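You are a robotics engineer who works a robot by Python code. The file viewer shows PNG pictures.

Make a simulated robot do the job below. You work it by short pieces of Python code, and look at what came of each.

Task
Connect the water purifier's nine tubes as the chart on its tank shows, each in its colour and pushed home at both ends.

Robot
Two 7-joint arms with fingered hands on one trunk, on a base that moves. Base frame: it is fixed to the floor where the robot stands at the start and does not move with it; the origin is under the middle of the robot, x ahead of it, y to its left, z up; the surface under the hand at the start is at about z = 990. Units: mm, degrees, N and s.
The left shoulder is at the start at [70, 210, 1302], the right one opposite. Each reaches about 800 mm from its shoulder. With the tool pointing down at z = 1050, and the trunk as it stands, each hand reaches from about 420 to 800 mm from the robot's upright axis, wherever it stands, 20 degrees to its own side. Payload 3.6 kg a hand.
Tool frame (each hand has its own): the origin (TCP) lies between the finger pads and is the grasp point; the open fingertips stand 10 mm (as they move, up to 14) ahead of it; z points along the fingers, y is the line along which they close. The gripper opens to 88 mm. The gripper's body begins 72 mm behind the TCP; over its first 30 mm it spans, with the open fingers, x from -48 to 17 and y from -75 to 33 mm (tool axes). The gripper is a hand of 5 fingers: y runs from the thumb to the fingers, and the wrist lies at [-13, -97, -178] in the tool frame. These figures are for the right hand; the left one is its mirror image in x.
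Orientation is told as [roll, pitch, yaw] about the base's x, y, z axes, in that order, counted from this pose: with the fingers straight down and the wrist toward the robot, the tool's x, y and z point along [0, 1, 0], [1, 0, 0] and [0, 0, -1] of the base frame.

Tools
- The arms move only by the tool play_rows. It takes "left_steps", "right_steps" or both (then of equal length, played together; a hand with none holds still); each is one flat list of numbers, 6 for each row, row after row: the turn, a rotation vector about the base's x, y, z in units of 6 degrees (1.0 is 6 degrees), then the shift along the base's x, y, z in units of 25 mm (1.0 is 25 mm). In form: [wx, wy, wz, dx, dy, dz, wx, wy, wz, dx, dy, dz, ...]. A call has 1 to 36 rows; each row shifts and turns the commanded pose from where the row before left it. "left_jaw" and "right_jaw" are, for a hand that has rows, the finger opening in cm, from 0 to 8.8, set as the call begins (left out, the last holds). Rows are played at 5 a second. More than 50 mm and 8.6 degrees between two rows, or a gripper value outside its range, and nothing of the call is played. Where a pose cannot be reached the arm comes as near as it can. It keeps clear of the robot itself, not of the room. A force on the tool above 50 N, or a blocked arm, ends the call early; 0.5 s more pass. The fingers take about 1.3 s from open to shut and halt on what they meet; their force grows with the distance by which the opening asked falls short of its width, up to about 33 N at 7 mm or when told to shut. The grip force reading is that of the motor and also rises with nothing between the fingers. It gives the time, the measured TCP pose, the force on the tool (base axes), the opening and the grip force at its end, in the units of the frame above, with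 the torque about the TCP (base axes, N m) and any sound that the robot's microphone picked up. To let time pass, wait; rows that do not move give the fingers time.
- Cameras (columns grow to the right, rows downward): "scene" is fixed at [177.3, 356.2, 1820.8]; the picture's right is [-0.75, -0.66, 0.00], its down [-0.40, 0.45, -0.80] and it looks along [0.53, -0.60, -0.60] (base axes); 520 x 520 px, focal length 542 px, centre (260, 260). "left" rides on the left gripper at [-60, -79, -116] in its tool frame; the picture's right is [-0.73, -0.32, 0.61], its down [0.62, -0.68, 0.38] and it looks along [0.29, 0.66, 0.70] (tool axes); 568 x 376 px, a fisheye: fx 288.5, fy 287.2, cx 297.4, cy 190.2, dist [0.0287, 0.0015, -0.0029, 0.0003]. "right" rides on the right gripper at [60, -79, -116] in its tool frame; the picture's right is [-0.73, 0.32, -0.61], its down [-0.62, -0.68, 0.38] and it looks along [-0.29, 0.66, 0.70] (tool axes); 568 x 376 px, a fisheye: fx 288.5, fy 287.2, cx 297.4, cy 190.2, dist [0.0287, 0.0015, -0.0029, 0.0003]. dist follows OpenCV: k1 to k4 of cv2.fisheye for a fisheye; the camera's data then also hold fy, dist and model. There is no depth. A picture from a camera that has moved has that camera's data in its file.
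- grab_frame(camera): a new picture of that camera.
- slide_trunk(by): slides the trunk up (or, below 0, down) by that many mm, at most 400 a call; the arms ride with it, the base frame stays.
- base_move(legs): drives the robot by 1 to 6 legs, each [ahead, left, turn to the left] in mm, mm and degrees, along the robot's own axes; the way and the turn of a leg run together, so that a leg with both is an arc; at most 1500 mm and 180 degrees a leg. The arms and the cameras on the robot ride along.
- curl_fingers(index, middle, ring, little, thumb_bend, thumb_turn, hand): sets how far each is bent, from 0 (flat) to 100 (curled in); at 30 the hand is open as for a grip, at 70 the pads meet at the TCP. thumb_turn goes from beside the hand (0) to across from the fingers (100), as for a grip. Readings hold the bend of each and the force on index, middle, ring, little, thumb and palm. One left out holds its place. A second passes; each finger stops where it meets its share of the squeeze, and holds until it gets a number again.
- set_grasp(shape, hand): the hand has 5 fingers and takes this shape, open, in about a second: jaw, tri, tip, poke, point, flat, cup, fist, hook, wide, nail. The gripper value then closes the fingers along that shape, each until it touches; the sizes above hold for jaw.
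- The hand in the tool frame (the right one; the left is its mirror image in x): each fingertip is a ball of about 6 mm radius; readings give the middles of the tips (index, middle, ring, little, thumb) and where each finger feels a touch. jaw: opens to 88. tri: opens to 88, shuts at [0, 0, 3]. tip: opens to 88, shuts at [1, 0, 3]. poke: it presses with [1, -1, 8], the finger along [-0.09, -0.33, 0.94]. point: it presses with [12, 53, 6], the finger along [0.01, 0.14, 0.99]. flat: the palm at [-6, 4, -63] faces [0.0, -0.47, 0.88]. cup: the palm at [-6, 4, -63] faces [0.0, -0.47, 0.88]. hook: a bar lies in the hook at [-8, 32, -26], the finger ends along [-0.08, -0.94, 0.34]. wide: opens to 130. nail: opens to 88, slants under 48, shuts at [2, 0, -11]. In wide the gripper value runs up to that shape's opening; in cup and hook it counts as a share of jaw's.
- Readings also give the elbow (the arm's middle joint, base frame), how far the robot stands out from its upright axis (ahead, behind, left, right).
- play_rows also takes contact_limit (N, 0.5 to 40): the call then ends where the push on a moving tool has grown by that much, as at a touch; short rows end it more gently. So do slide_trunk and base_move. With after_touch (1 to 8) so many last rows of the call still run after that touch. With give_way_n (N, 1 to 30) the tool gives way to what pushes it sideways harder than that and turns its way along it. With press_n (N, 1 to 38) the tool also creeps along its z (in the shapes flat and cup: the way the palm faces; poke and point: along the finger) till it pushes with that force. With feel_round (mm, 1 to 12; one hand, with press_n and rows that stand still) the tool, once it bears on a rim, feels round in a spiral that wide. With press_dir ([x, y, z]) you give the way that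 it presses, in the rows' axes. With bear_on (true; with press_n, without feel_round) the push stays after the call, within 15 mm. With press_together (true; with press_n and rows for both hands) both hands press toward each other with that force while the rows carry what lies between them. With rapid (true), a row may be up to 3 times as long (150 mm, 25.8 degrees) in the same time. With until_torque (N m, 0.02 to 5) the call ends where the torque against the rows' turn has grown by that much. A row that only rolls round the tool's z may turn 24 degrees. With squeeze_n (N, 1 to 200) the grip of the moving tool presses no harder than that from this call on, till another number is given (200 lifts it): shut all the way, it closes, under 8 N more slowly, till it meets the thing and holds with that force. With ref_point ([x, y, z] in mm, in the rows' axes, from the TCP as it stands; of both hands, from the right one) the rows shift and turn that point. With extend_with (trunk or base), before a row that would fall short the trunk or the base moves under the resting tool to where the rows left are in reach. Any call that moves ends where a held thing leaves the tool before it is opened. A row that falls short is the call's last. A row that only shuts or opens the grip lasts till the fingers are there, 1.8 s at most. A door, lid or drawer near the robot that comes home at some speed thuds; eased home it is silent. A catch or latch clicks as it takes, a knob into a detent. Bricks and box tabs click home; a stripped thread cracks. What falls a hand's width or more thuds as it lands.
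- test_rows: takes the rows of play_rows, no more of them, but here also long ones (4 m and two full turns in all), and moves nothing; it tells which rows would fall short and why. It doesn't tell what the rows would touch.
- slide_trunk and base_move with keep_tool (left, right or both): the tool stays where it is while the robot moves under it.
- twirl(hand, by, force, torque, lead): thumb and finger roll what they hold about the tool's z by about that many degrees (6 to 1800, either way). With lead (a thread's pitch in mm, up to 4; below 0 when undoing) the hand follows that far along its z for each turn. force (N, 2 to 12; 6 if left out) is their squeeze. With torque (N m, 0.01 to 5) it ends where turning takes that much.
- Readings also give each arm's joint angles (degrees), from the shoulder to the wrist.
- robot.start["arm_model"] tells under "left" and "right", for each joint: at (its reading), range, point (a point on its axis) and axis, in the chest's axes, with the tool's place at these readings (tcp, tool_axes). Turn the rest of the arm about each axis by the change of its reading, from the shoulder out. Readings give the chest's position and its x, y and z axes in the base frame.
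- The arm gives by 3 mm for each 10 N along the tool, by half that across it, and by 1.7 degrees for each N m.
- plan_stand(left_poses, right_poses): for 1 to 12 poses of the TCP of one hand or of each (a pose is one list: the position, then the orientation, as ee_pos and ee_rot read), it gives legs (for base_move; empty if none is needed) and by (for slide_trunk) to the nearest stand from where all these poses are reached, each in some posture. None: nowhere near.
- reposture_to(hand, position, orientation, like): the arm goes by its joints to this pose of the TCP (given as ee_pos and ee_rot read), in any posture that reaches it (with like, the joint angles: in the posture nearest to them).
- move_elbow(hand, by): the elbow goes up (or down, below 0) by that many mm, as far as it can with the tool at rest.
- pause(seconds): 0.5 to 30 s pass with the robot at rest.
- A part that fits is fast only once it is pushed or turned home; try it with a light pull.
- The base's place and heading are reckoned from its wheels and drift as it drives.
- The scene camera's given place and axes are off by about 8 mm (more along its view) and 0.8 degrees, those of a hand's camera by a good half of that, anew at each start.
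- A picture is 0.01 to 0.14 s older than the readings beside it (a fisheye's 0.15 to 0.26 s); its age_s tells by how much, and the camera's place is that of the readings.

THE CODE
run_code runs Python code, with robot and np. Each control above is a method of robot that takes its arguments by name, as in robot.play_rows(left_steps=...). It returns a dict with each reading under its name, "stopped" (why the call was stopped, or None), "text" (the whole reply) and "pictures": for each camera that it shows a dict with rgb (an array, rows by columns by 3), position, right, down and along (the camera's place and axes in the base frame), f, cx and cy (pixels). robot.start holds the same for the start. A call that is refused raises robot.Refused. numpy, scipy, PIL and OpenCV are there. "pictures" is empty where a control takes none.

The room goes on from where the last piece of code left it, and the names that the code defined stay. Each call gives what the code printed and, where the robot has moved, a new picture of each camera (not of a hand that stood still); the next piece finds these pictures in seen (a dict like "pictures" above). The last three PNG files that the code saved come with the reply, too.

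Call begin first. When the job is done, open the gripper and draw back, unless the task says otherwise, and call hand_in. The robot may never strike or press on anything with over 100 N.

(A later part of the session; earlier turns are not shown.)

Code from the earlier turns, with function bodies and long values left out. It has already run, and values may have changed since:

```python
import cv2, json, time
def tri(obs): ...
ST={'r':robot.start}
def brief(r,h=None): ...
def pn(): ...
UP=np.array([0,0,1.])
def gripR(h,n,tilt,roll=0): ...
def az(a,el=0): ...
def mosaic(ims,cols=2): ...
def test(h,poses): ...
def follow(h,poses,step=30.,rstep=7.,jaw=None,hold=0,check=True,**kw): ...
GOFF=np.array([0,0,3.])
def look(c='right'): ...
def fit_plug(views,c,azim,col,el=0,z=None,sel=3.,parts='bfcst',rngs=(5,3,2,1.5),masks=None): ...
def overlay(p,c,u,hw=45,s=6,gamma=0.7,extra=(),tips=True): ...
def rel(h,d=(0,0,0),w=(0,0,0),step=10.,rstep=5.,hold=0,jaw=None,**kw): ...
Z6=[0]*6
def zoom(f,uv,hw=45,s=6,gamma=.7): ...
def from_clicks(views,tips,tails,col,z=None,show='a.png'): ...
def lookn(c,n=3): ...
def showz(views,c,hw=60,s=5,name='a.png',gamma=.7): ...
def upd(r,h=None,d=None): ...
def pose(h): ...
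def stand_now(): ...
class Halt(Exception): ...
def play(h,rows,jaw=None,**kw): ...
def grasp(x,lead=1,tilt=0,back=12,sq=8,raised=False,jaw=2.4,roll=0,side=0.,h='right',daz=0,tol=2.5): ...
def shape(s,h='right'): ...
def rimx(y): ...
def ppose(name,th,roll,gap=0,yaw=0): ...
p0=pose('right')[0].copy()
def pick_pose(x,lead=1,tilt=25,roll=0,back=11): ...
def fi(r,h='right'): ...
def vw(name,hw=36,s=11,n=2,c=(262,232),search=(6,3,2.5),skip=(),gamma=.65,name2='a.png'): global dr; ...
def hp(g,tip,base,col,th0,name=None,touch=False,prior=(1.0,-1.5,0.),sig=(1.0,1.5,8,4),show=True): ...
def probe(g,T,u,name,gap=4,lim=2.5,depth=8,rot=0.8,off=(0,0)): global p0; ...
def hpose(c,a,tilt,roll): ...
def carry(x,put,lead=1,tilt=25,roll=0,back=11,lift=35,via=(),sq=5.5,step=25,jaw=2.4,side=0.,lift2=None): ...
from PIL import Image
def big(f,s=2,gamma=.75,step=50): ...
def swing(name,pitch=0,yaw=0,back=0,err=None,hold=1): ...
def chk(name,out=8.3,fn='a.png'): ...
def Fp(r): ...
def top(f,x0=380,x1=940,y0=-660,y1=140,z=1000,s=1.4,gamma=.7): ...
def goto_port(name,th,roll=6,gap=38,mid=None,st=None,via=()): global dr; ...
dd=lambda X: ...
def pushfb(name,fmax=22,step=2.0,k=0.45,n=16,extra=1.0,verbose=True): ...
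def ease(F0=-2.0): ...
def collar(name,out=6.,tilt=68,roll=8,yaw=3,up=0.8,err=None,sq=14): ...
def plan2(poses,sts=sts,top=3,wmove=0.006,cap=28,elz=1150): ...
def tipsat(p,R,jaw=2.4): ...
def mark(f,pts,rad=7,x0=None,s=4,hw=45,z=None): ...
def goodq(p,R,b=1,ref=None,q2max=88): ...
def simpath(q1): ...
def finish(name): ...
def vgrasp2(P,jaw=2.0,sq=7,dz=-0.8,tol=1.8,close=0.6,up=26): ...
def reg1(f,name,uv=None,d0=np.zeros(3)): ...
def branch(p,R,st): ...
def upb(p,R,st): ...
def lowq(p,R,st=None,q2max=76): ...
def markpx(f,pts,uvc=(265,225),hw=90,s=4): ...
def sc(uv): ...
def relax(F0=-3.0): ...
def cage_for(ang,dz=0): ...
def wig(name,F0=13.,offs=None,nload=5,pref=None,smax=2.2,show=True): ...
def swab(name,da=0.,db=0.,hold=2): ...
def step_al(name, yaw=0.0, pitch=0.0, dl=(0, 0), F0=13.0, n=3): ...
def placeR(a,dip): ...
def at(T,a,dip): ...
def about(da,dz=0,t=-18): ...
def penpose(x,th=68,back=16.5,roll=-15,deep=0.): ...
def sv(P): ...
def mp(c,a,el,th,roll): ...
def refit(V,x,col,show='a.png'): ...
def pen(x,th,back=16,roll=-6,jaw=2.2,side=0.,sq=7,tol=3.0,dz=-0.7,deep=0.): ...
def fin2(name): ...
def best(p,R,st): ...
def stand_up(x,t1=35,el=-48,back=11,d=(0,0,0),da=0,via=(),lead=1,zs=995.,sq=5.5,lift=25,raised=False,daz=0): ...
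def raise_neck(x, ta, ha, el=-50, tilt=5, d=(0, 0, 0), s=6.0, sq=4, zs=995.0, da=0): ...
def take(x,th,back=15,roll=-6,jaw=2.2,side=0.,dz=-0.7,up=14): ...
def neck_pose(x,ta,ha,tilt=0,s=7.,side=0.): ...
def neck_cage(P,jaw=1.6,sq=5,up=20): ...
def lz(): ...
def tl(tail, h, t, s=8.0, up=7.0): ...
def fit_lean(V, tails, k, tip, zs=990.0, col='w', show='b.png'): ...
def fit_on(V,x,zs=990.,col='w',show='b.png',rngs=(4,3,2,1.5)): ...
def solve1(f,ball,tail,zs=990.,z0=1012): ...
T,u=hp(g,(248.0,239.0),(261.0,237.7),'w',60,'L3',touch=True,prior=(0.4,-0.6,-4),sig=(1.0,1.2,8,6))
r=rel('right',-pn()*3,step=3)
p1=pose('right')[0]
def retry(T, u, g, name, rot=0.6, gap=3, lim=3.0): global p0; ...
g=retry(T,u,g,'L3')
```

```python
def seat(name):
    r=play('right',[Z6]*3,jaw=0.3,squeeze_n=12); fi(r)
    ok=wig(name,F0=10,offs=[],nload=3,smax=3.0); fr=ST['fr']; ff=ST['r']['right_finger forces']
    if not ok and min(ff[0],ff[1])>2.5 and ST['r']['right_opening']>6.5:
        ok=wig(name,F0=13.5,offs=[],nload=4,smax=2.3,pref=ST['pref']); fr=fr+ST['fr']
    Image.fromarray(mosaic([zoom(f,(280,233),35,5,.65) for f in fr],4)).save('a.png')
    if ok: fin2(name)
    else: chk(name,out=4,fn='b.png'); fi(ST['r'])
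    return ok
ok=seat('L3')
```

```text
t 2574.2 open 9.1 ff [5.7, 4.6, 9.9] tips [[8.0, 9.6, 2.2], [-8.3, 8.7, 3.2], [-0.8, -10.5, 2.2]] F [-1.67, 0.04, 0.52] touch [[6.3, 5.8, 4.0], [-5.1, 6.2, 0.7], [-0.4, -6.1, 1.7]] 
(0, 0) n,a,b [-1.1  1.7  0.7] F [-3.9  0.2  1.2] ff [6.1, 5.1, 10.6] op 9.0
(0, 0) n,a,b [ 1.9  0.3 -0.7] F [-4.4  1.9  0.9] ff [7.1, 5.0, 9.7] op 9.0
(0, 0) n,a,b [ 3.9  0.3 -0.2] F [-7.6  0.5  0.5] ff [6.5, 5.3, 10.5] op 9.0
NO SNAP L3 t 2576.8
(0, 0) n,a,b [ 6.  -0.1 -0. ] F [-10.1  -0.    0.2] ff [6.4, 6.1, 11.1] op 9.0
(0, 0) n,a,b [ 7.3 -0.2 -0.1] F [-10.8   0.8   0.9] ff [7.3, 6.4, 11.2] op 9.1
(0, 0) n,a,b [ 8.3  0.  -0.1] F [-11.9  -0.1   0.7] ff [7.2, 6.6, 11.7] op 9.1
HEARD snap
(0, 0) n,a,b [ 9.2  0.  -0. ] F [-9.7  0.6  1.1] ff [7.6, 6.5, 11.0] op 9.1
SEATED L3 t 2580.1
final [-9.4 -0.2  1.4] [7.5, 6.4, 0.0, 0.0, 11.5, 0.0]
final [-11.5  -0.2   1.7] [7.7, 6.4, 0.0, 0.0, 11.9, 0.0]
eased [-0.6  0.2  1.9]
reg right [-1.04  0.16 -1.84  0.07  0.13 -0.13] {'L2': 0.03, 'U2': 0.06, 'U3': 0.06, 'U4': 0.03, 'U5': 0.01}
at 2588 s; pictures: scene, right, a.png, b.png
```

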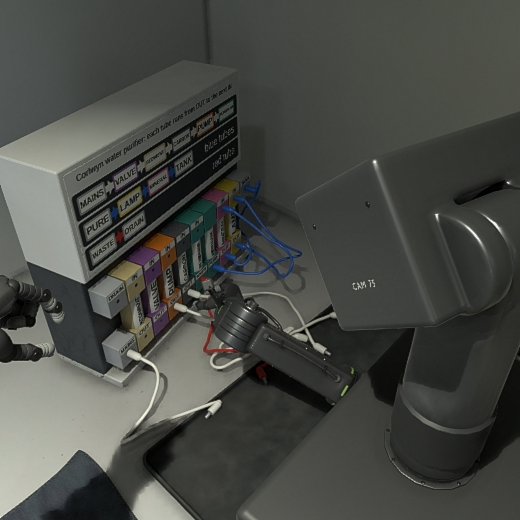

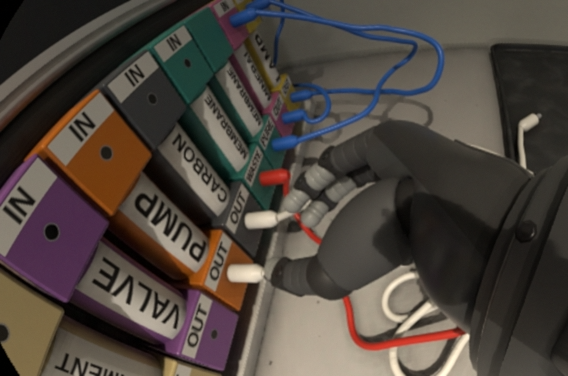

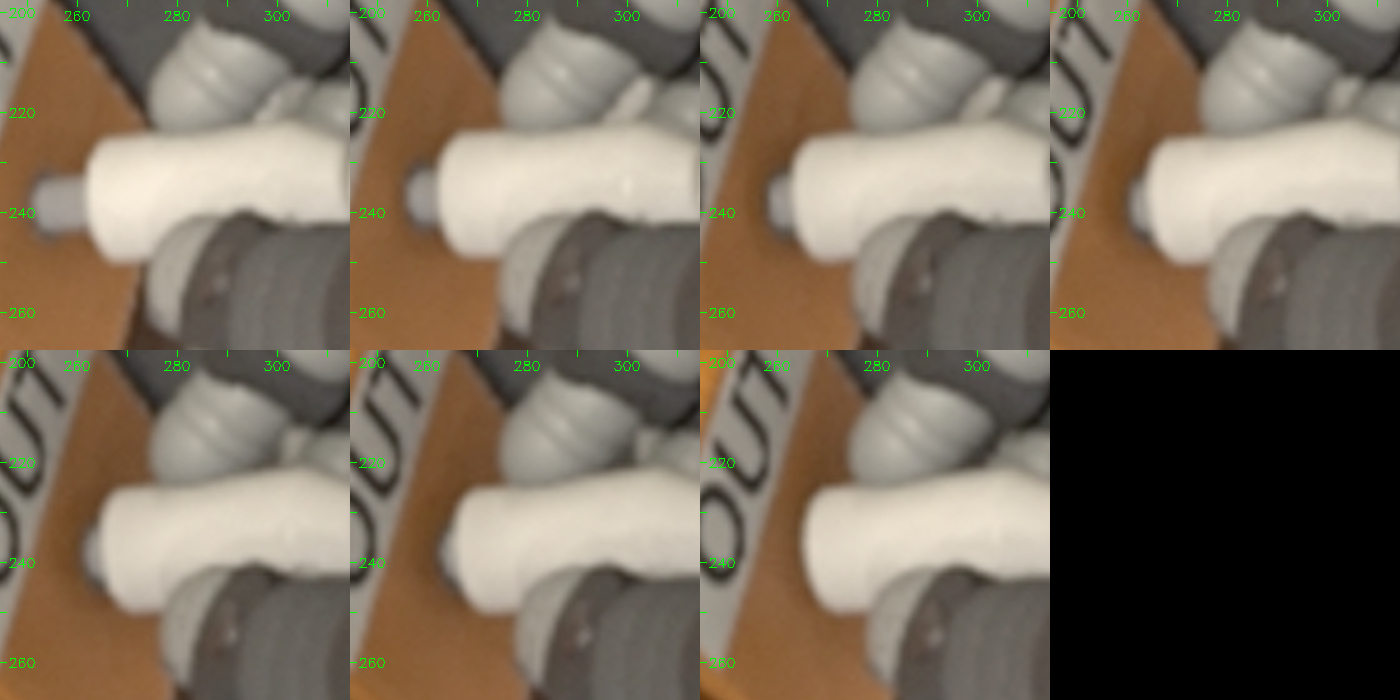

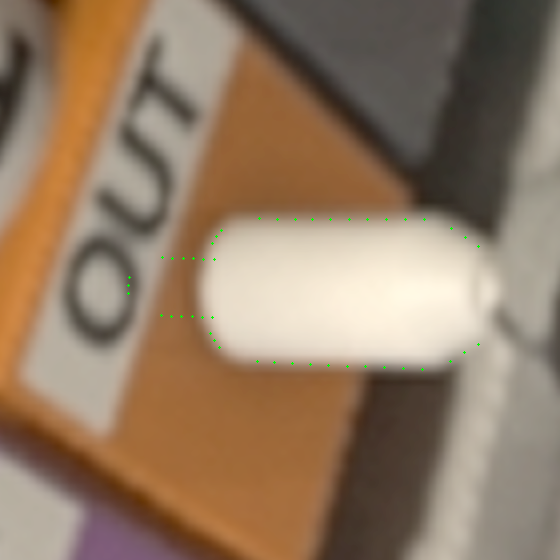

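```python
p,R=pose('right')
r=follow('right',[(p+np.array([-40,-10,35]),R),hpose((720,-280,1135),60,20,0)],step=20)
V=sv((((700,-330,1120),75,8),((650,-420,1110),110,5)))
brief(ST['r'],'right')
Image.fromarray(mosaic([big(v,1.6) for v in V],1)).save('a.png')
Image.fromarray(mosaic([top(v,500,880,-540,-60,1000,1.6) for v in V],2)).save('c.png')
```

```text
right pos [623.8, -439.4, 1112.6] rot [5.1, 0.2, 17.9] F [0.5, -0.5, 0.0] open 29.9 grip 0.0 q [-6.0, 73.1, 7.5, 85.1, 95.8, -59.4, -31.3] elbow [254.0, -422.7, 1300.6]
stopped None base [179.6, 83.8, -1.8] out [513.0, 267.0, 560.0, 621.0] chest [181.9, 82.3, 1388.4]
at 2595 s; pictures: scene, right, a.png, c.png
```

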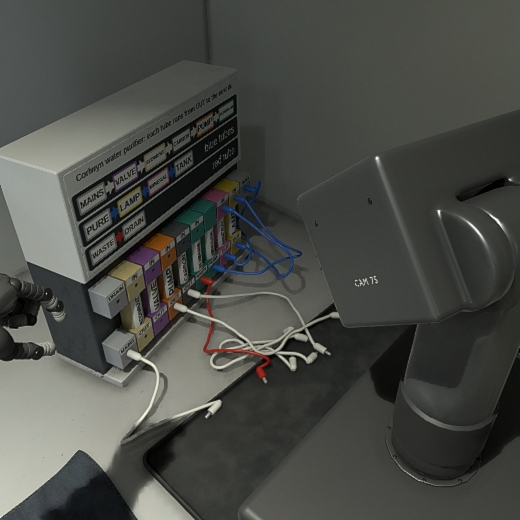

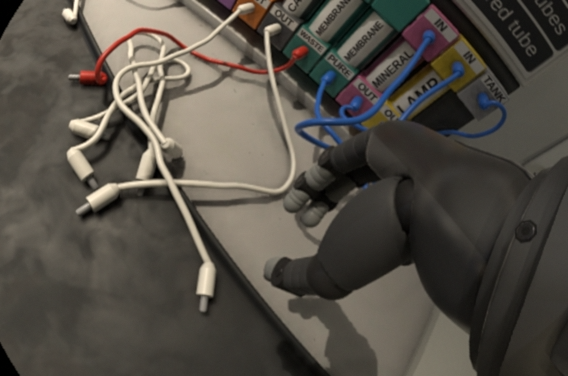

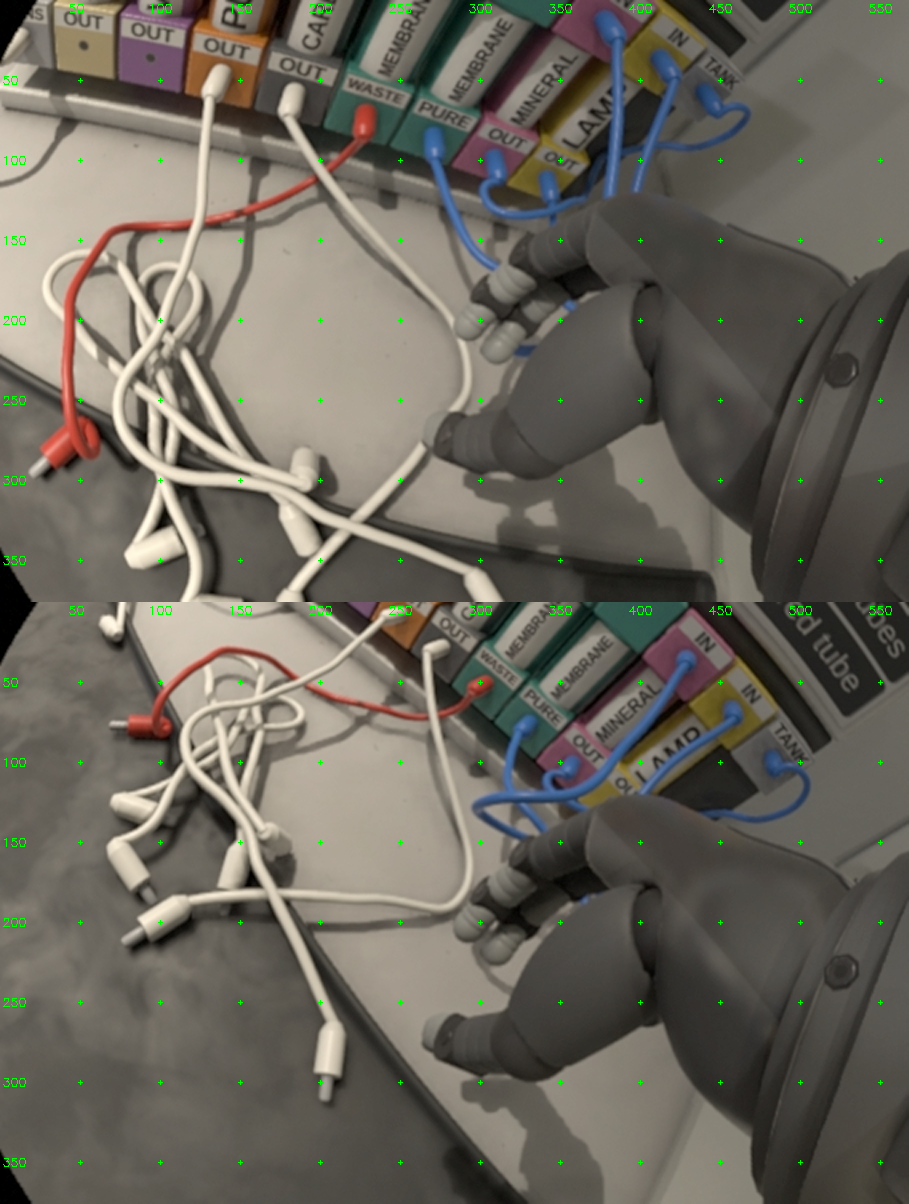

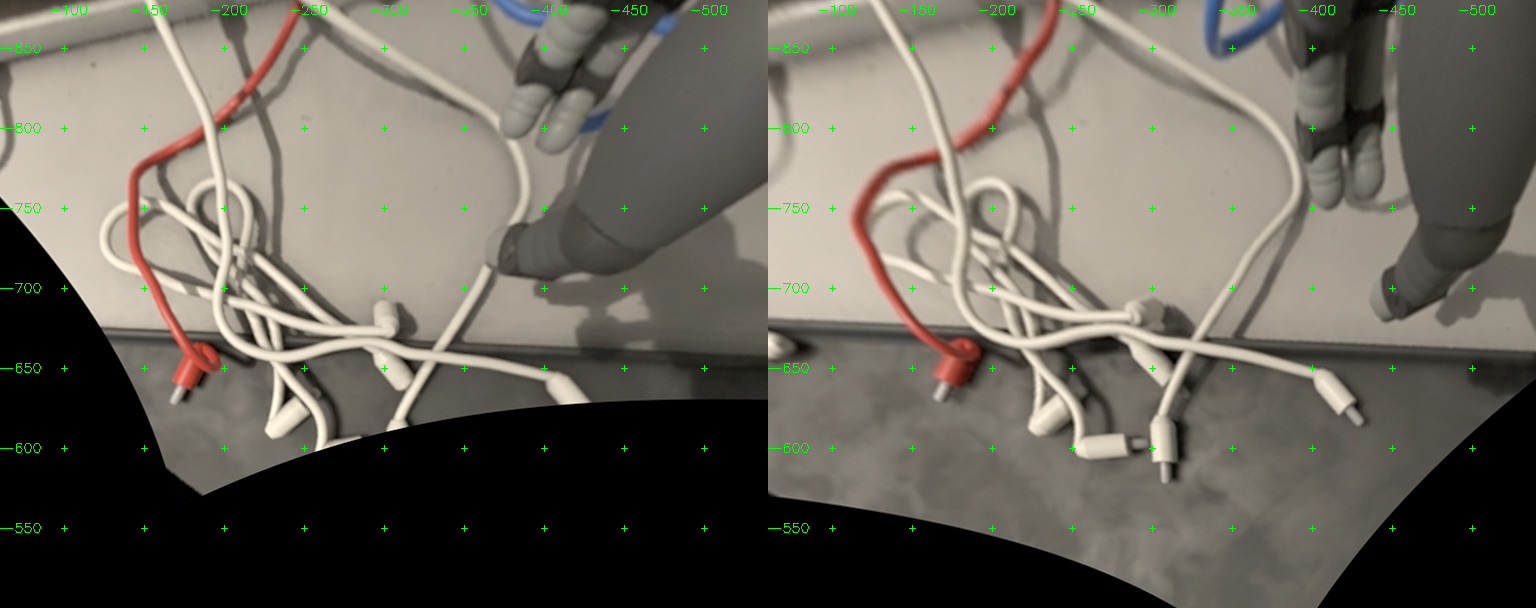

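```python
play('right',[Z6],squeeze_n=200); shape('tip'); play('right',[Z6]*2,jaw=2.4)
V=sv((((680,-440,1062),125,-3),((640,-470,1058),75,5)))
showz(V,np.array([632,-415,1002.]),hw=60,s=5)
for c in ((630,-110,1005),(610,-90,1005)):
    print(c,[(a,t,best(*hpose(c,a,t,0),stand_now())) for a,t in ((25,0),(35,0),(45,0),(35,15),(205,0),(215,-10),(225,-10),(135,25),(150,30))])
print([best(*hpose(c,45,0,0),stand_now()) for c in ((632,-415,1003),(700,-330,1220),(640,-230,1200),(610,-150,1120))])
print([best(*hpose(c,a,0,0),stand_now()) for c,a in (((700,-330,1220),90),((640,-230,1200),130),((610,-150,1120),180))])
```

```text
(630, -110, 1005) [(25, 0, 3), (35, 0, 3), (45, 0, 5), (35, 15, 1), (205, 0, 25), (215, -10, 27), (225, -10, 24), (135, 25, 46), (150, 30, 28)]
(610, -90, 1005) [(25, 0, 2), (35, 0, 1), (45, 0, 3), (35, 15, -4), (205, 0, 30), (215, -10, 29), (225, -10, 25), (135, 25, 43), (150, 30, 33)]
[32, 2, -4, 0]
[39, 27, 29]
at 2603 s; pictures: scene, right, a.png
```

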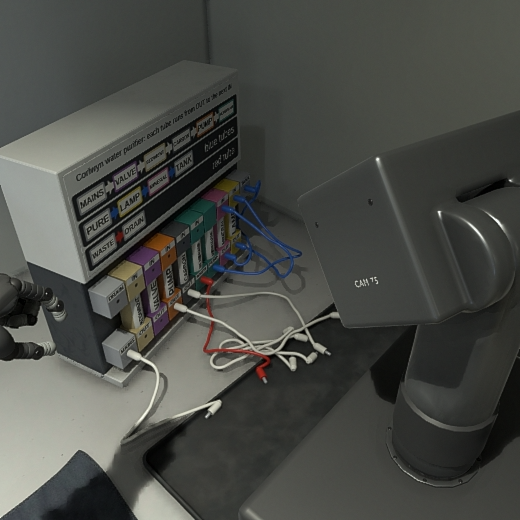

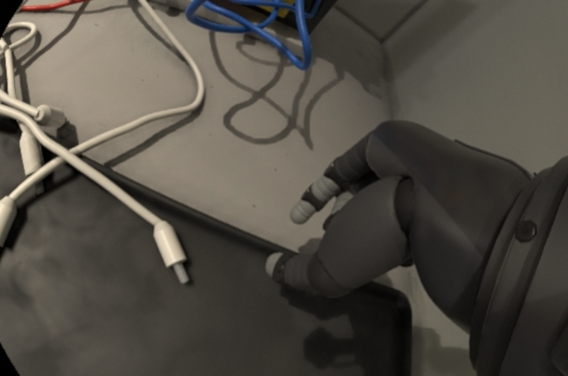

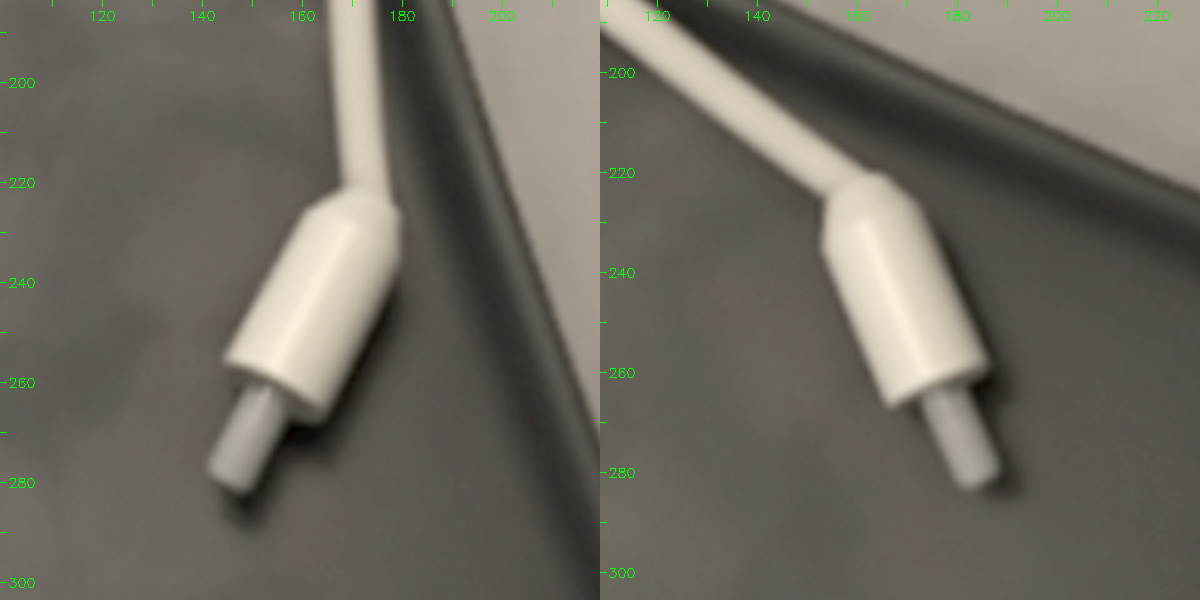

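```python
x=from_clicks(V,[(144,281),(185,283)],[(172,223),(158,222)],'w',show='b.png')
for st in [(235,45,0),(235,15,0),(200,20,15),(200,20,-15),(205,15,30),(200,60,30)]:
    print(st,[(t,best(*pick_pose(np.r_[x[:2],1002,x[3],0],1,t,0,9),st+(1388,))) for t in (-5,-15,-25)],best(*hpose((620,-105,1012),138,20,0),st+(1388,)),best(*ppose('U5',58,6,0),st+(1388,)),best(*ppose('U5',58,6,40),st+(1388,)))
```

```text
len 43.3 plug [ 626.4 -423.1  992.7 -137.7   -6.4] [42, 47] 0.12
(235, 45, 0) [(-5, 2), (-15, 3), (-25, 0)] 31 8 6
(235, 15, 0) [(-5, 5), (-15, 6), (-25, 5)] 30 5 7
(200, 20, 15) [(-5, 2), (-15, 4), (-25, 0)] 27 7 5
(200, 20, -15) [(-5, -50), (-15, -8), (-25, -7)] 46 15 11
(205, 15, 30) [(-5, 7), (-15, 3), (-25, 5)] 21 11 6
(200, 60, 30) [(-5, -1), (-15, -4), (-25, -6)] 25 12 0
at 2603 s; pictures: b.png
```

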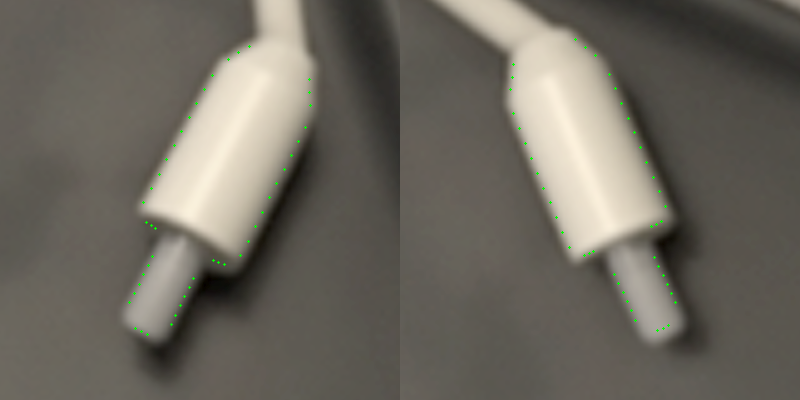

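```python
f3=lookn('right',2)
for f,t_,b_ in ((V[0],(144,281),(172,223)),(V[1],(185,283),(158,222)),(f3,(185,283),(158,222))):
    y=from_clicks([f],[t_],[b_],'w',z=1002,show=None); print(f['q'],np.round(f['position'],1),np.round(f['given'],1))
brief(ST['r'],'right')
```

```text
len 41.2 plug [ 624.5 -423.2 1001.9 -138.8    0.1] [44] 0.29
[ 14.8  63.8  -7.4  69.9  92.  -64.  -57.6] [ 575.6 -433.9 1176.6] [ 549.4 -446.1 1177.5]
len 42.3 plug [ 623.8 -422.  1001.9 -139.2    0. ] [47] 0.29
[-21.8  73.4  11.7  88.3  71.9 -41.5  12.8] [ 572.6 -403.6 1180.2] [ 550.  -419.5 1181.2]
len 42.3 plug [ 623.8 -422.  1001.9 -139.2    0. ] [47] 0.3
[-21.8  73.4  11.7  88.3  71.9 -41.5  12.8] [ 572.6 -403.6 1180.2] [ 550.  -419.5 1181.2]
right pos [612.6, -488.5, 1059.5] rot [5.2, -0.2, -16.7] F [1.0, 0.4, -1.1] open 22.4 grip 0.1 q [-21.8, 73.4, 11.7, 88.3, 71.9, -41.5, 12.8] elbow [229.4, -425.2, 1300.1]
stopped None base [179.6, 83.8, -1.8] out [489.0, 267.0, 560.0, 618.0] chest [181.6, 82.1, 1387.9]
at 2603 s; pictures: none, as the robot has not moved
```

```python
x=np.array([624.0,-422.5,1002,-139,0.])
def flat_put(c,a,lead,tilt,z=1003.0): R=gripR('right',lead*az(a),tilt,0); return np.r_[c[:2],z]-R@GOFF,R
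put=flat_put((612,-402),186,-1,10); print(best(*pick_pose(x,-1,10,0,9),stand_now()),best(*put,stand_now()),best(*flat_put((612,-402),186,1,-12),stand_now()))
r=carry(x,put,lead=-1,tilt=10,back=9,lift=10,sq=5.5,jaw=2.0,side=1.0)
V=sv((((640,-440,1055),110,0),))
x=np.r_[np.array([612,-402])+9*az(186)[:2],1002,186,0]
y,n,e=fit_plug(V,x[:3],x[3],'w',z=(1002,0.5),sel=1.,rngs=(6,4,2.5,1.5)); print(y.round(1),n,e)
Image.fromarray(overlay(V[0],y[:3],az(y[3]),hw=50,s=6)).save('a.png'); brief(ST['r'],'right')
```

```text
39 12 13
touch z 1005.2 want 1005.0 None
pos [603.9, -433.9, 1005.2] rot [9.8, 0.2, -50.9] F [-0.49, 0.72, 2.63] M [0.07, 0.01, -0.01] open 8.7 grip 4.7 ff [4.3, 0.0, 0.1, 0.0, 6.7, 0.0] tips [[-0.5, 11.7, 3.2], [-6.3, -1.7, -48.9], [-0.4, -11.8, 3.0]] stop None [('right_touch', [[0.0, 6.6, 3.2], None, None, None, [-1.1, -8.8, 5.2]])]
t 2613.2 open 8.7 ff [4.7, 0.1, 4.9] tips [[-0.5, 11.7, 3.2], [-6.3, -1.7, -48.9], [0.8, -11.5, 2.7]] F [-0.2, 0.6, -0.1] touch [[0.4, 7.2, 2.7], [-0.6, -7.3, 3.0]] 
held for 3.2
[ 603.3 -410.  1002.   208.1    0. ] [9] 0.18652370591039236
right pos [614.1, -457.8, 1057.9] rot [-0.3, -0.4, 18.1] F [-0.3, -0.6, 0.8] open 24.1 grip 0.0 q [13.6, 86.9, -38.6, 82.9, 118.1, -33.3, -45.1] elbow [264.5, -436.7, 1362.0]
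stopped None base [179.6, 83.8, -1.8] out [490.0, 267.0, 560.0, 626.0] chest [182.2, 82.3, 1388.0]
at 2620 s; pictures: scene, right, a.png
```

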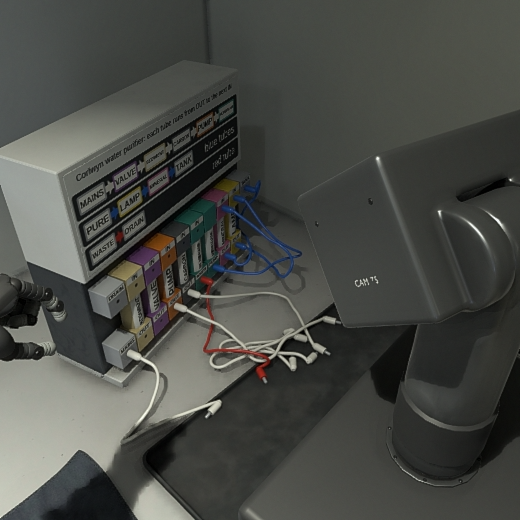

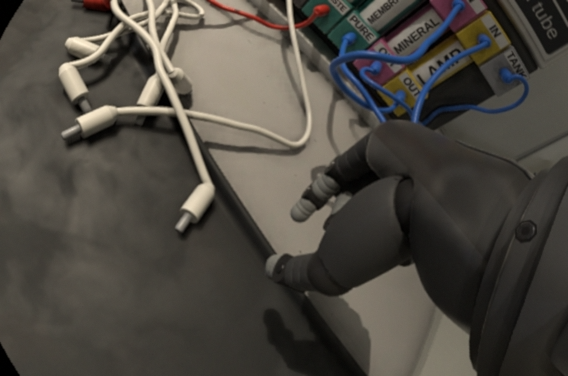

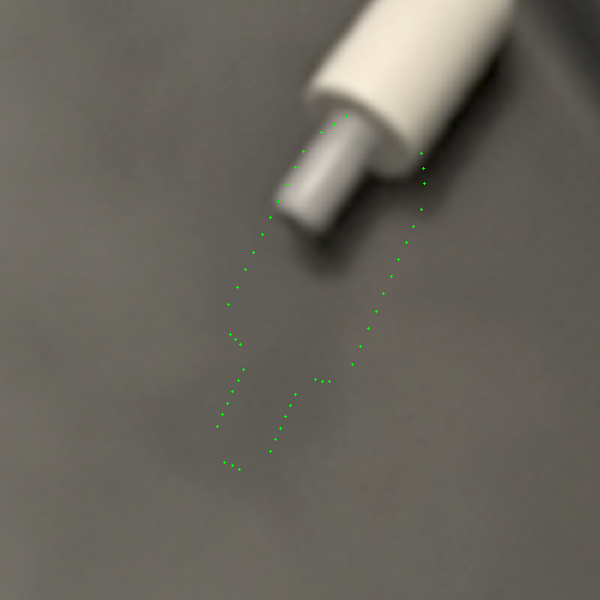

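```python
x=from_clicks(V,[(178.5,230)],[(208,187)],'w',z=1002,show='b.png'); x[2]=1002; x[4]=0
for t in (-8,-14,-20): print(t,best(*pick_pose(x,1,t,0,9),stand_now()))
print('tail',(x[:3]-28*az(x[3])).round(1),rimx(x[1]))
tt=-14
pk=pick_pose(x,1,tt,0,9)
via=[hpose((650,-385,1090),180,tt,0),hpose((690,-330,1200),150,tt,0),hpose((650,-240,1205),145,tt,0),hpose((610,-150,1130),145,tt-5,0)]
print([best(*v,stand_now()) for v in via], test('right',[(pk[0]+UP*30,pk[1]),pk]+via))
```

```text
len 38.8 plug [ 625.2 -395.2 1002.  -160.3    0.2] [44] 0.19
-8 2
-14 5
-20 7
tail [ 651.6 -385.8 1002. ] 660.1913317049409
[16, 30, 26, 9] True
at 2620 s; pictures: scene, b.png
```

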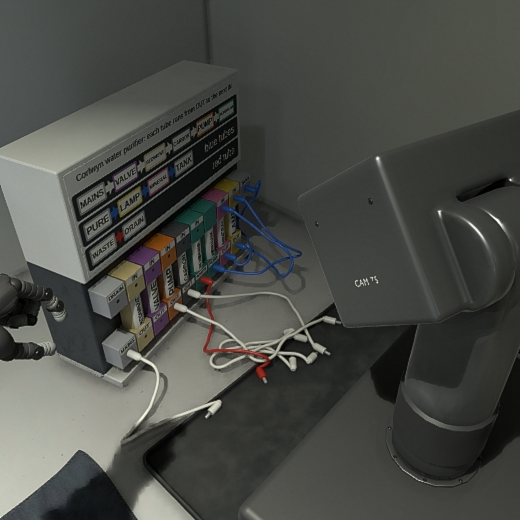

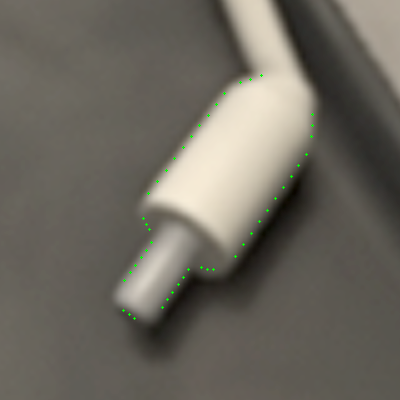

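```python
via+= [hpose((612,-100,1060),152,tt,0),hpose((615,-95,1030),155,tt,0)]
pk=pick_pose(np.r_[x[:3],x[3]-10,0],1,tt,0,9)
if test('right',[(pk[0]+UP*30,pk[1]),pk]+via):
  try:
    xx=x.copy(); xx[:3]=x[:3]-9*az(x[3])
    r=grasp(xx,lead=1,tilt=tt,back=0,sq=6,jaw=2.3,daz=-10); t0=r['time']
    r=follow('right',[(pk[0]+UP*20,pk[1])]+via[:2],step=28,rstep=8,check=False); l0=lookn('left',2); fi(r)
    r=follow('right',via[2:],step=24,rstep=8,check=False,hold=1); fi(r); print('held',r['time']-t0)
  except Halt as e: print('HALT',e)
  l1=lookn('left',3); Image.fromarray(mosaic([cv2.resize(l['rgb'][120:376,280:540],None,fx=2.5,fy=2.5,interpolation=cv2.INTER_CUBIC) for l in (l0,l1)],2)).save('a.png')
  Image.fromarray(zoom(look('scene'),(245,350),95,4,.8)).save('b.png')
```

```text
touch z 1004.4 want 1004.9 None
pos [607.3, -411.1, 1005.8] rot [-13.9, 0.1, 97.8] F [0.27, 0.53, 2.51] M [0.01, 0.01, 0.02] open 8.0 grip 5.8 ff [8.6, 0.1, 0.0, 0.1, 6.2, 0.0] tips [[0.9, 10.6, 3.9], [-7.1, -2.1, -49.7], [-0.5, -11.9, 1.8]] stop None [('right_touch', [[1.1, 7.8, 4.5], None, None, None, [0.9, -8.1, 3.2]])]
t 2630.6 open 7.9 ff [5.9, 0.1, 5.8] tips [[-0.5, 10.5, 4.3], [-7.1, -2.1, -49.7], [-0.5, -11.9, 1.8]] F [0.0, 0.0, 0.3] touch [[0.0, 5.9, 4.2], [1.1, -8.3, 3.8]] 
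t 2635.3 open 6.8 ff [5.8, 0.0, 6.0] tips [[1.4, 9.5, 4.0], [-7.1, -2.1, -49.7], [-1.1, -11.6, 3.5]] F [0.6, -0.3, 0.2] touch [[0.2, 5.6, 3.7], [1.2, -8.2, 3.4]] 
held 7.100000000000364
at 2635 s; pictures: scene, right, a.png, b.png
```

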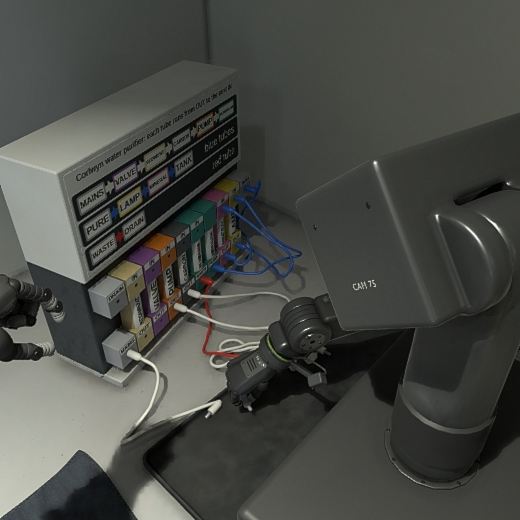

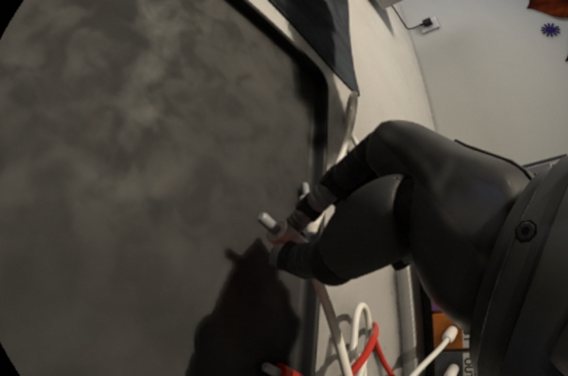

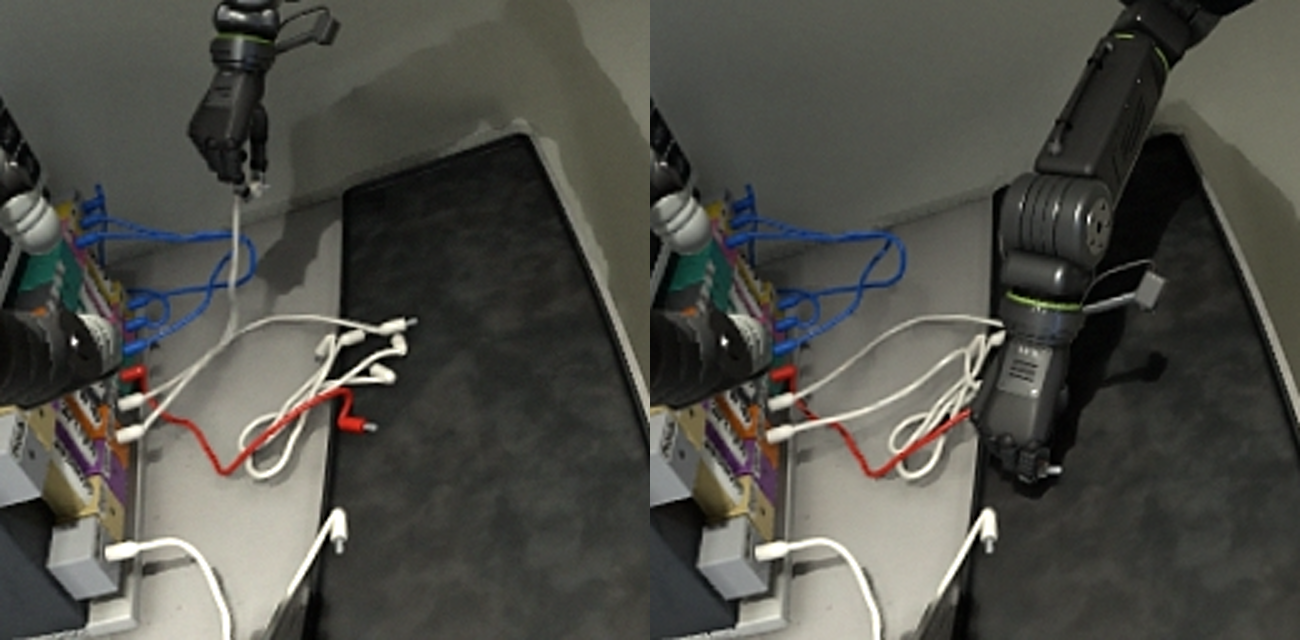

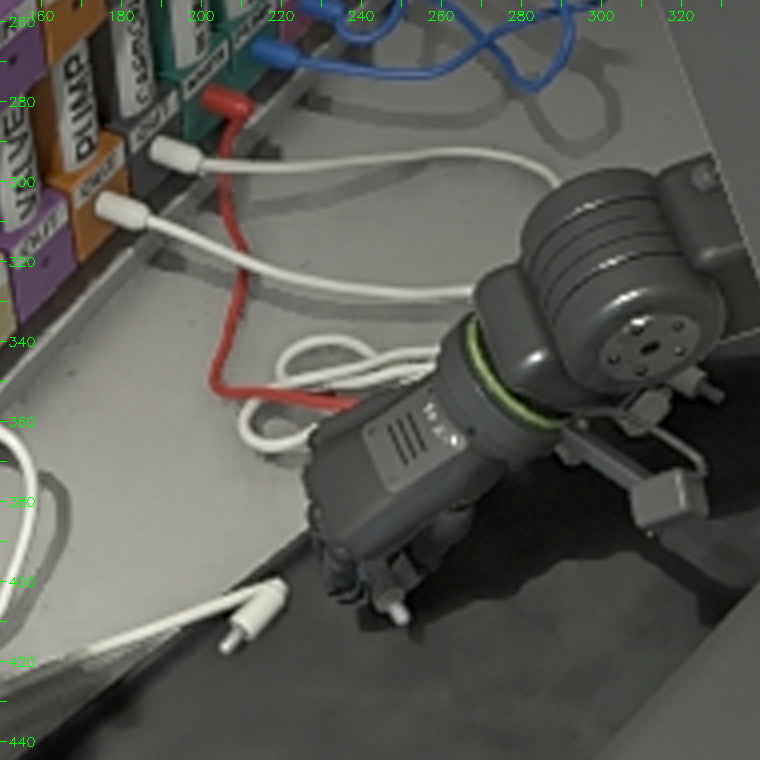

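```python
r=follow('right',[hpose((622,-92,1022),128,-24,0),hpose((622,-92,1010),128,-26,0)],step=8,rstep=8,hold=1); fi(r); f0=look()
r=play('right',[Z6]*4,jaw=2.6,squeeze_n=200); f1=look()
r=rel('right',(0,0,38),step=8)
V=sv((((690,-120,1068),165,15),((610,-165,1065),85,10)))
print([v['position'].round() for v in V])
showz(V,np.array([625,-98,1010.]),hw=60,s=5)
Image.fromarray(mosaic([zoom(f,(280,235),55,5,.7) for f in (f0,f1)],2)).save('b.png')
```

```text
t 2637.1 open 6.8 ff [5.9, 0.0, 6.0] tips [[1.4, 9.5, 4.0], [-7.1, -2.1, -49.7], [-1.1, -11.6, 3.5]] F [-0.9, -0.2, -0.2] touch [[0.4, 5.9, 4.4], [-0.6, -7.4, 2.8]] 
[array([ 644., -193., 1197.]), array([ 531., -121., 1191.])]
at 2646 s; pictures: scene, right, a.png, b.png
```

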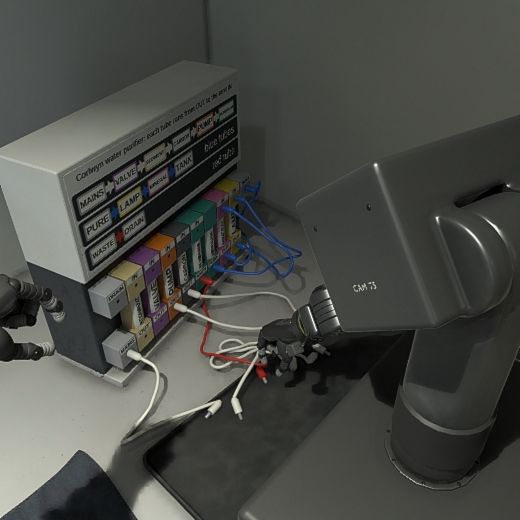

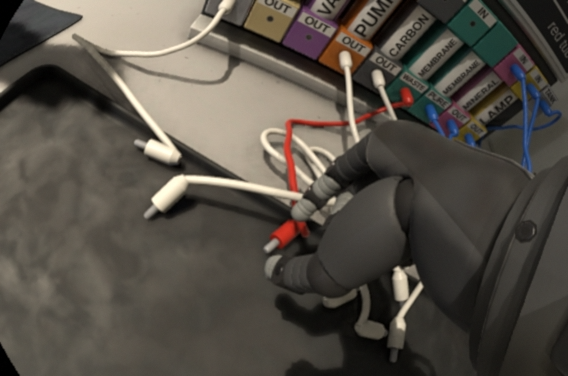

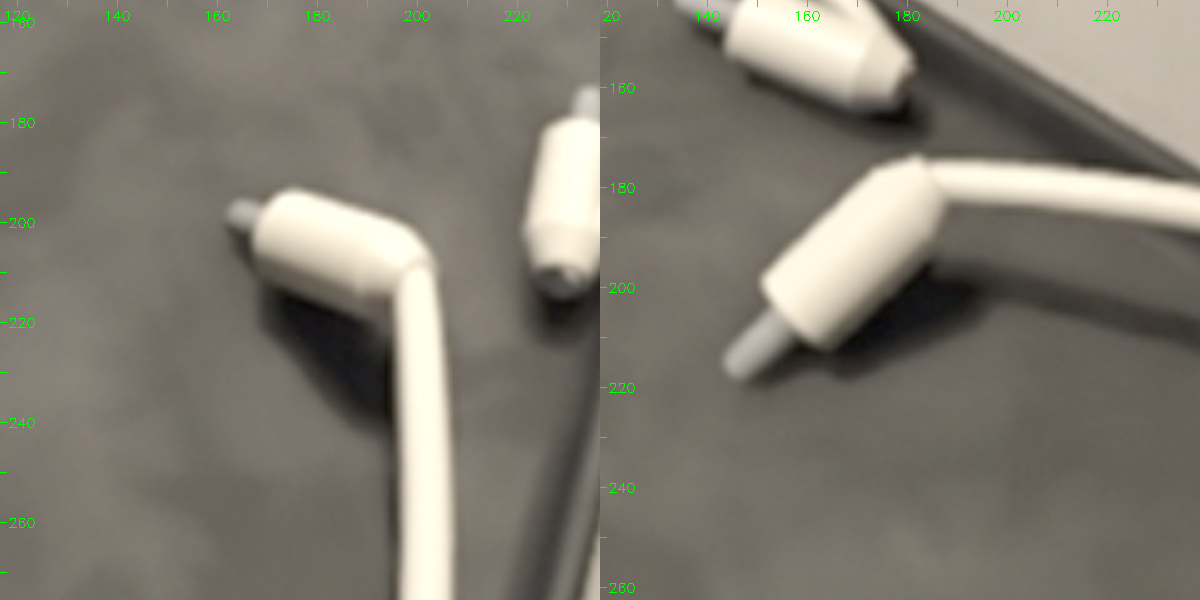

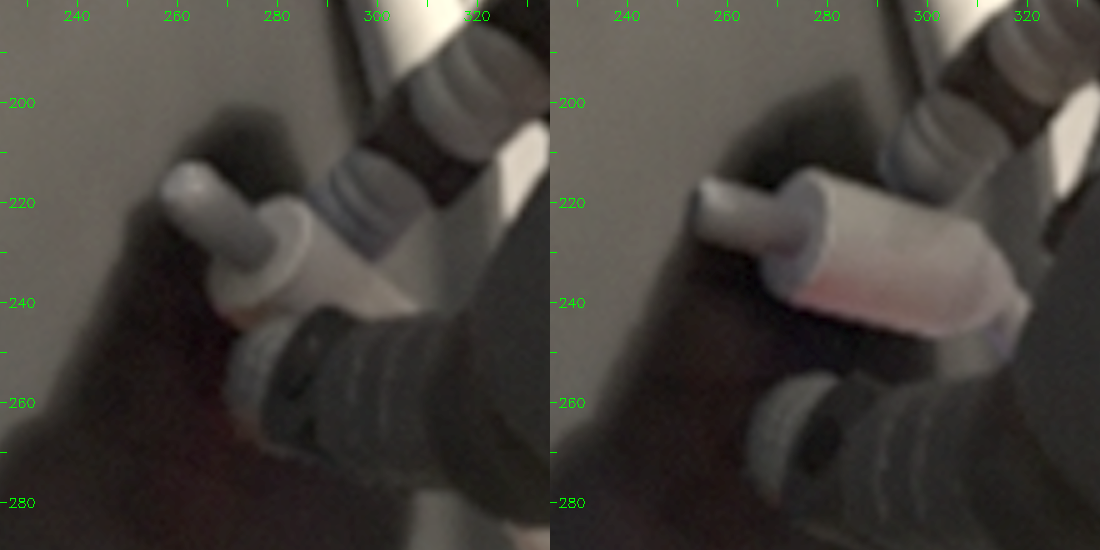

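```python
x=from_clicks(V,[(162,198),(144,217)],[(200,210),(184,179)],'w',show='b.png')
print('ball',(x[:3]+10.1*az(x[3],x[4])).round(1),'tail',(x[:3]-28*az(x[3],x[4])).round(1))
print(tri([(V[0],(203,270)),(V[1],(225,183))]))
for th,back,roll in ((58,15,-6),(56,15,-4)):
    p,R=penpose(x,th,back,roll); print(np.round(tipsat(p,R,2.2),1).tolist(),best(p,R,stand_now()))
```

```text
len 39.5 plug [ 618.9  -84.3 1003.   156.7  -31.3] [44, 47] 0.27
ball [611.  -80.9 997.8] tail [ 640.8  -93.7 1017.6]
(array([ 654.87, -124.91, 1009.81]), [array([ 6.1, -7.2]), array([4.2, 7.3])])
[[630.7, -71.1, 1015.5], [642.6, -74.9, 1009.3], [624.6, -105.7, 1009.3]] 26
[[631.0, -70.9, 1014.8], [643.0, -75.2, 1009.0], [624.3, -105.6, 1009.8]] 29
at 2646 s; pictures: b.png
```

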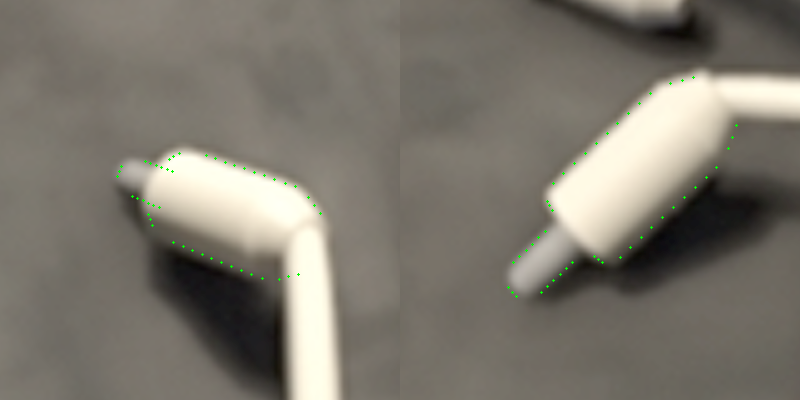

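```python
th=58
ok=take(x,th,back=15.5,roll=-6,jaw=2.2,dz=-1.2); print(ok); brief(ST['r'],'right')
p,R=pose('right')
mid=[(p+UP*40,R),mp((660,-140,1130),115,-20,th,0),mp((720,-205,1190),65,-12,th,0),mp((775,-235,1200),30,-4,th,4)]
Pt=ppose('U5',th,6,40); print(test('right',mid+[Pt,ppose('U5',th,6,0)]))
```

```text
[[631.1, -71.3, 1015.8], [643.0, -75.0, 1009.5], [625.0, -105.9, 1009.5]]
z-want -1.2
t 2653.0 open 19.6 ff [0.0, 0.0, 0.0] tips [[7.7, 16.7, 3.6], [-6.4, 17.0, 3.7], [0.2, -16.3, 2.6]] F [-0.3, 0.8, -0.7] touch [] 
t 2655.1 open 8.1 ff [4.2, 2.0, 6.0] tips [[8.1, 8.6, 4.4], [-8.2, 10.2, 3.2], [0.2, -11.0, 2.0]] F [0.01, -0.13, 0.4] touch [[5.8, 6.6, 5.3], [-5.8, 7.1, 1.3], [0.0, -5.7, 3.7]] 
t 2656.9 open 7.1 ff [3.7, 1.9, 5.5] tips [[8.1, 8.6, 4.4], [-7.2, 9.2, 2.3], [-0.9, -10.8, 1.9]] F [0.03, 0.3, -0.17] touch [[5.2, 6.1, 4.5], [-4.9, 7.0, 0.8], [-0.7, -5.8, 4.1]] 
True
right pos [614.5, -107.6, 1026.5] rot [26.4, -4.9, 67.8] F [-0.1, 0.6, 0.6] open 7.1 grip 5.4 q [43.5, 50.9, -61.2, 85.7, 112.7, -65.9, -47.6] elbow [393.9, -358.3, 1244.0]
stopped None base [179.6, 83.8, -1.8] out [534.0, 267.0, 561.0, 506.0] chest [183.9, 83.3, 1384.6]
True
at 2657 s; pictures: scene, right, a.png
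```

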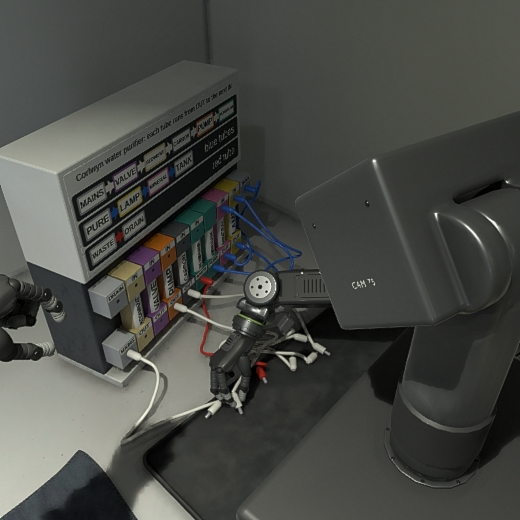

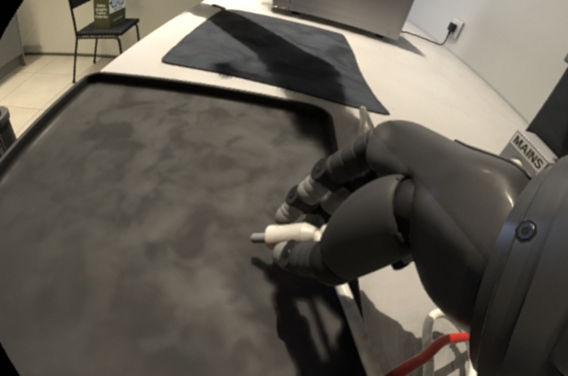

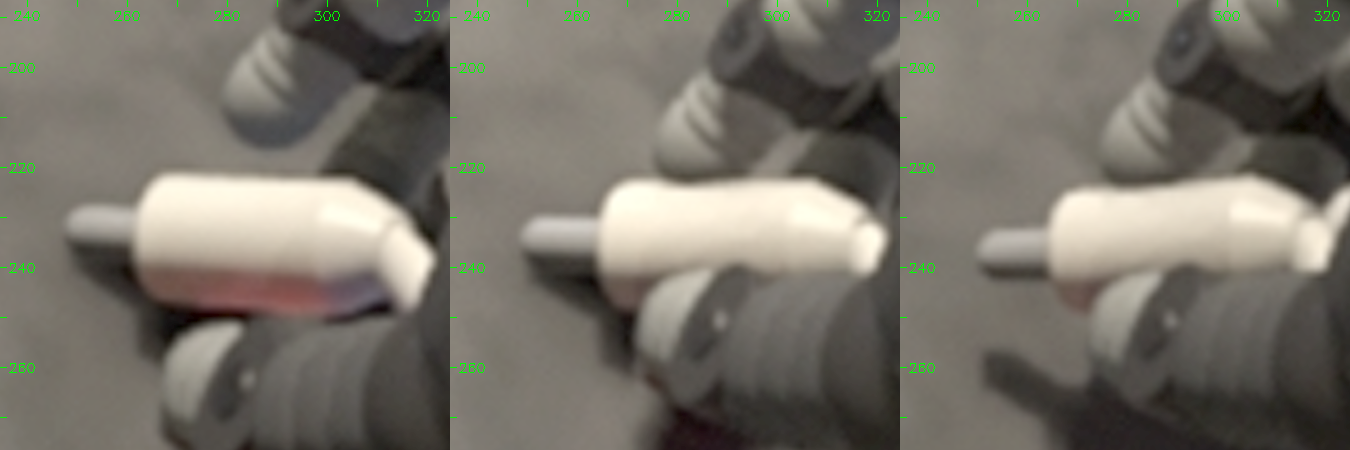

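```python
g=goto_port('U5',th,gap=38,mid=mid)
```

```text
t 2662.4 open 8.1 ff [2.7, 1.9, 3.9] tips [[7.5, 8.6, 4.5], [-7.2, 9.2, 2.3], [-0.9, -10.8, 1.9]] F [0.3, -0.6, 0.0] touch [[4.6, 6.6, 4.0], [-5.1, 6.3, 2.0], [-0.1, -5.5, 2.8]] 
t 2664.1 open 7.5 ff [4.1, 3.2, 6.1] tips [[8.1, 9.2, 3.5], [-7.2, 9.2, 2.3], [0.5, -10.0, 2.0]] F [0.83, -0.3, -0.34] touch [[4.7, 5.8, 3.9], [-5.4, 7.1, 1.5], [0.1, -5.7, 3.0]] 
right pos [819.6, -295.7, 1190.2] rot [58.2, 6.0, -79.0] F [-0.1, 0.2, 0.1] open 7.5 grip 6.8 q [46.8, 56.3, -50.9, 100.3, 11.9, -67.8, 145.6] elbow [389.8, -377.1, 1271.6]
stopped None base [179.6, 83.8, -1.8] out [670.0, 267.0, 561.0, 529.0] chest [184.9, 83.3, 1385.1]
reg right [-3.86  0.78 -1.2  -0.18 -0.    0.18] {'U4': 0.03, 'U5': 0.03}
hole px [217.6 225.5]
at 2664 s; pictures: scene, right, a.png
```

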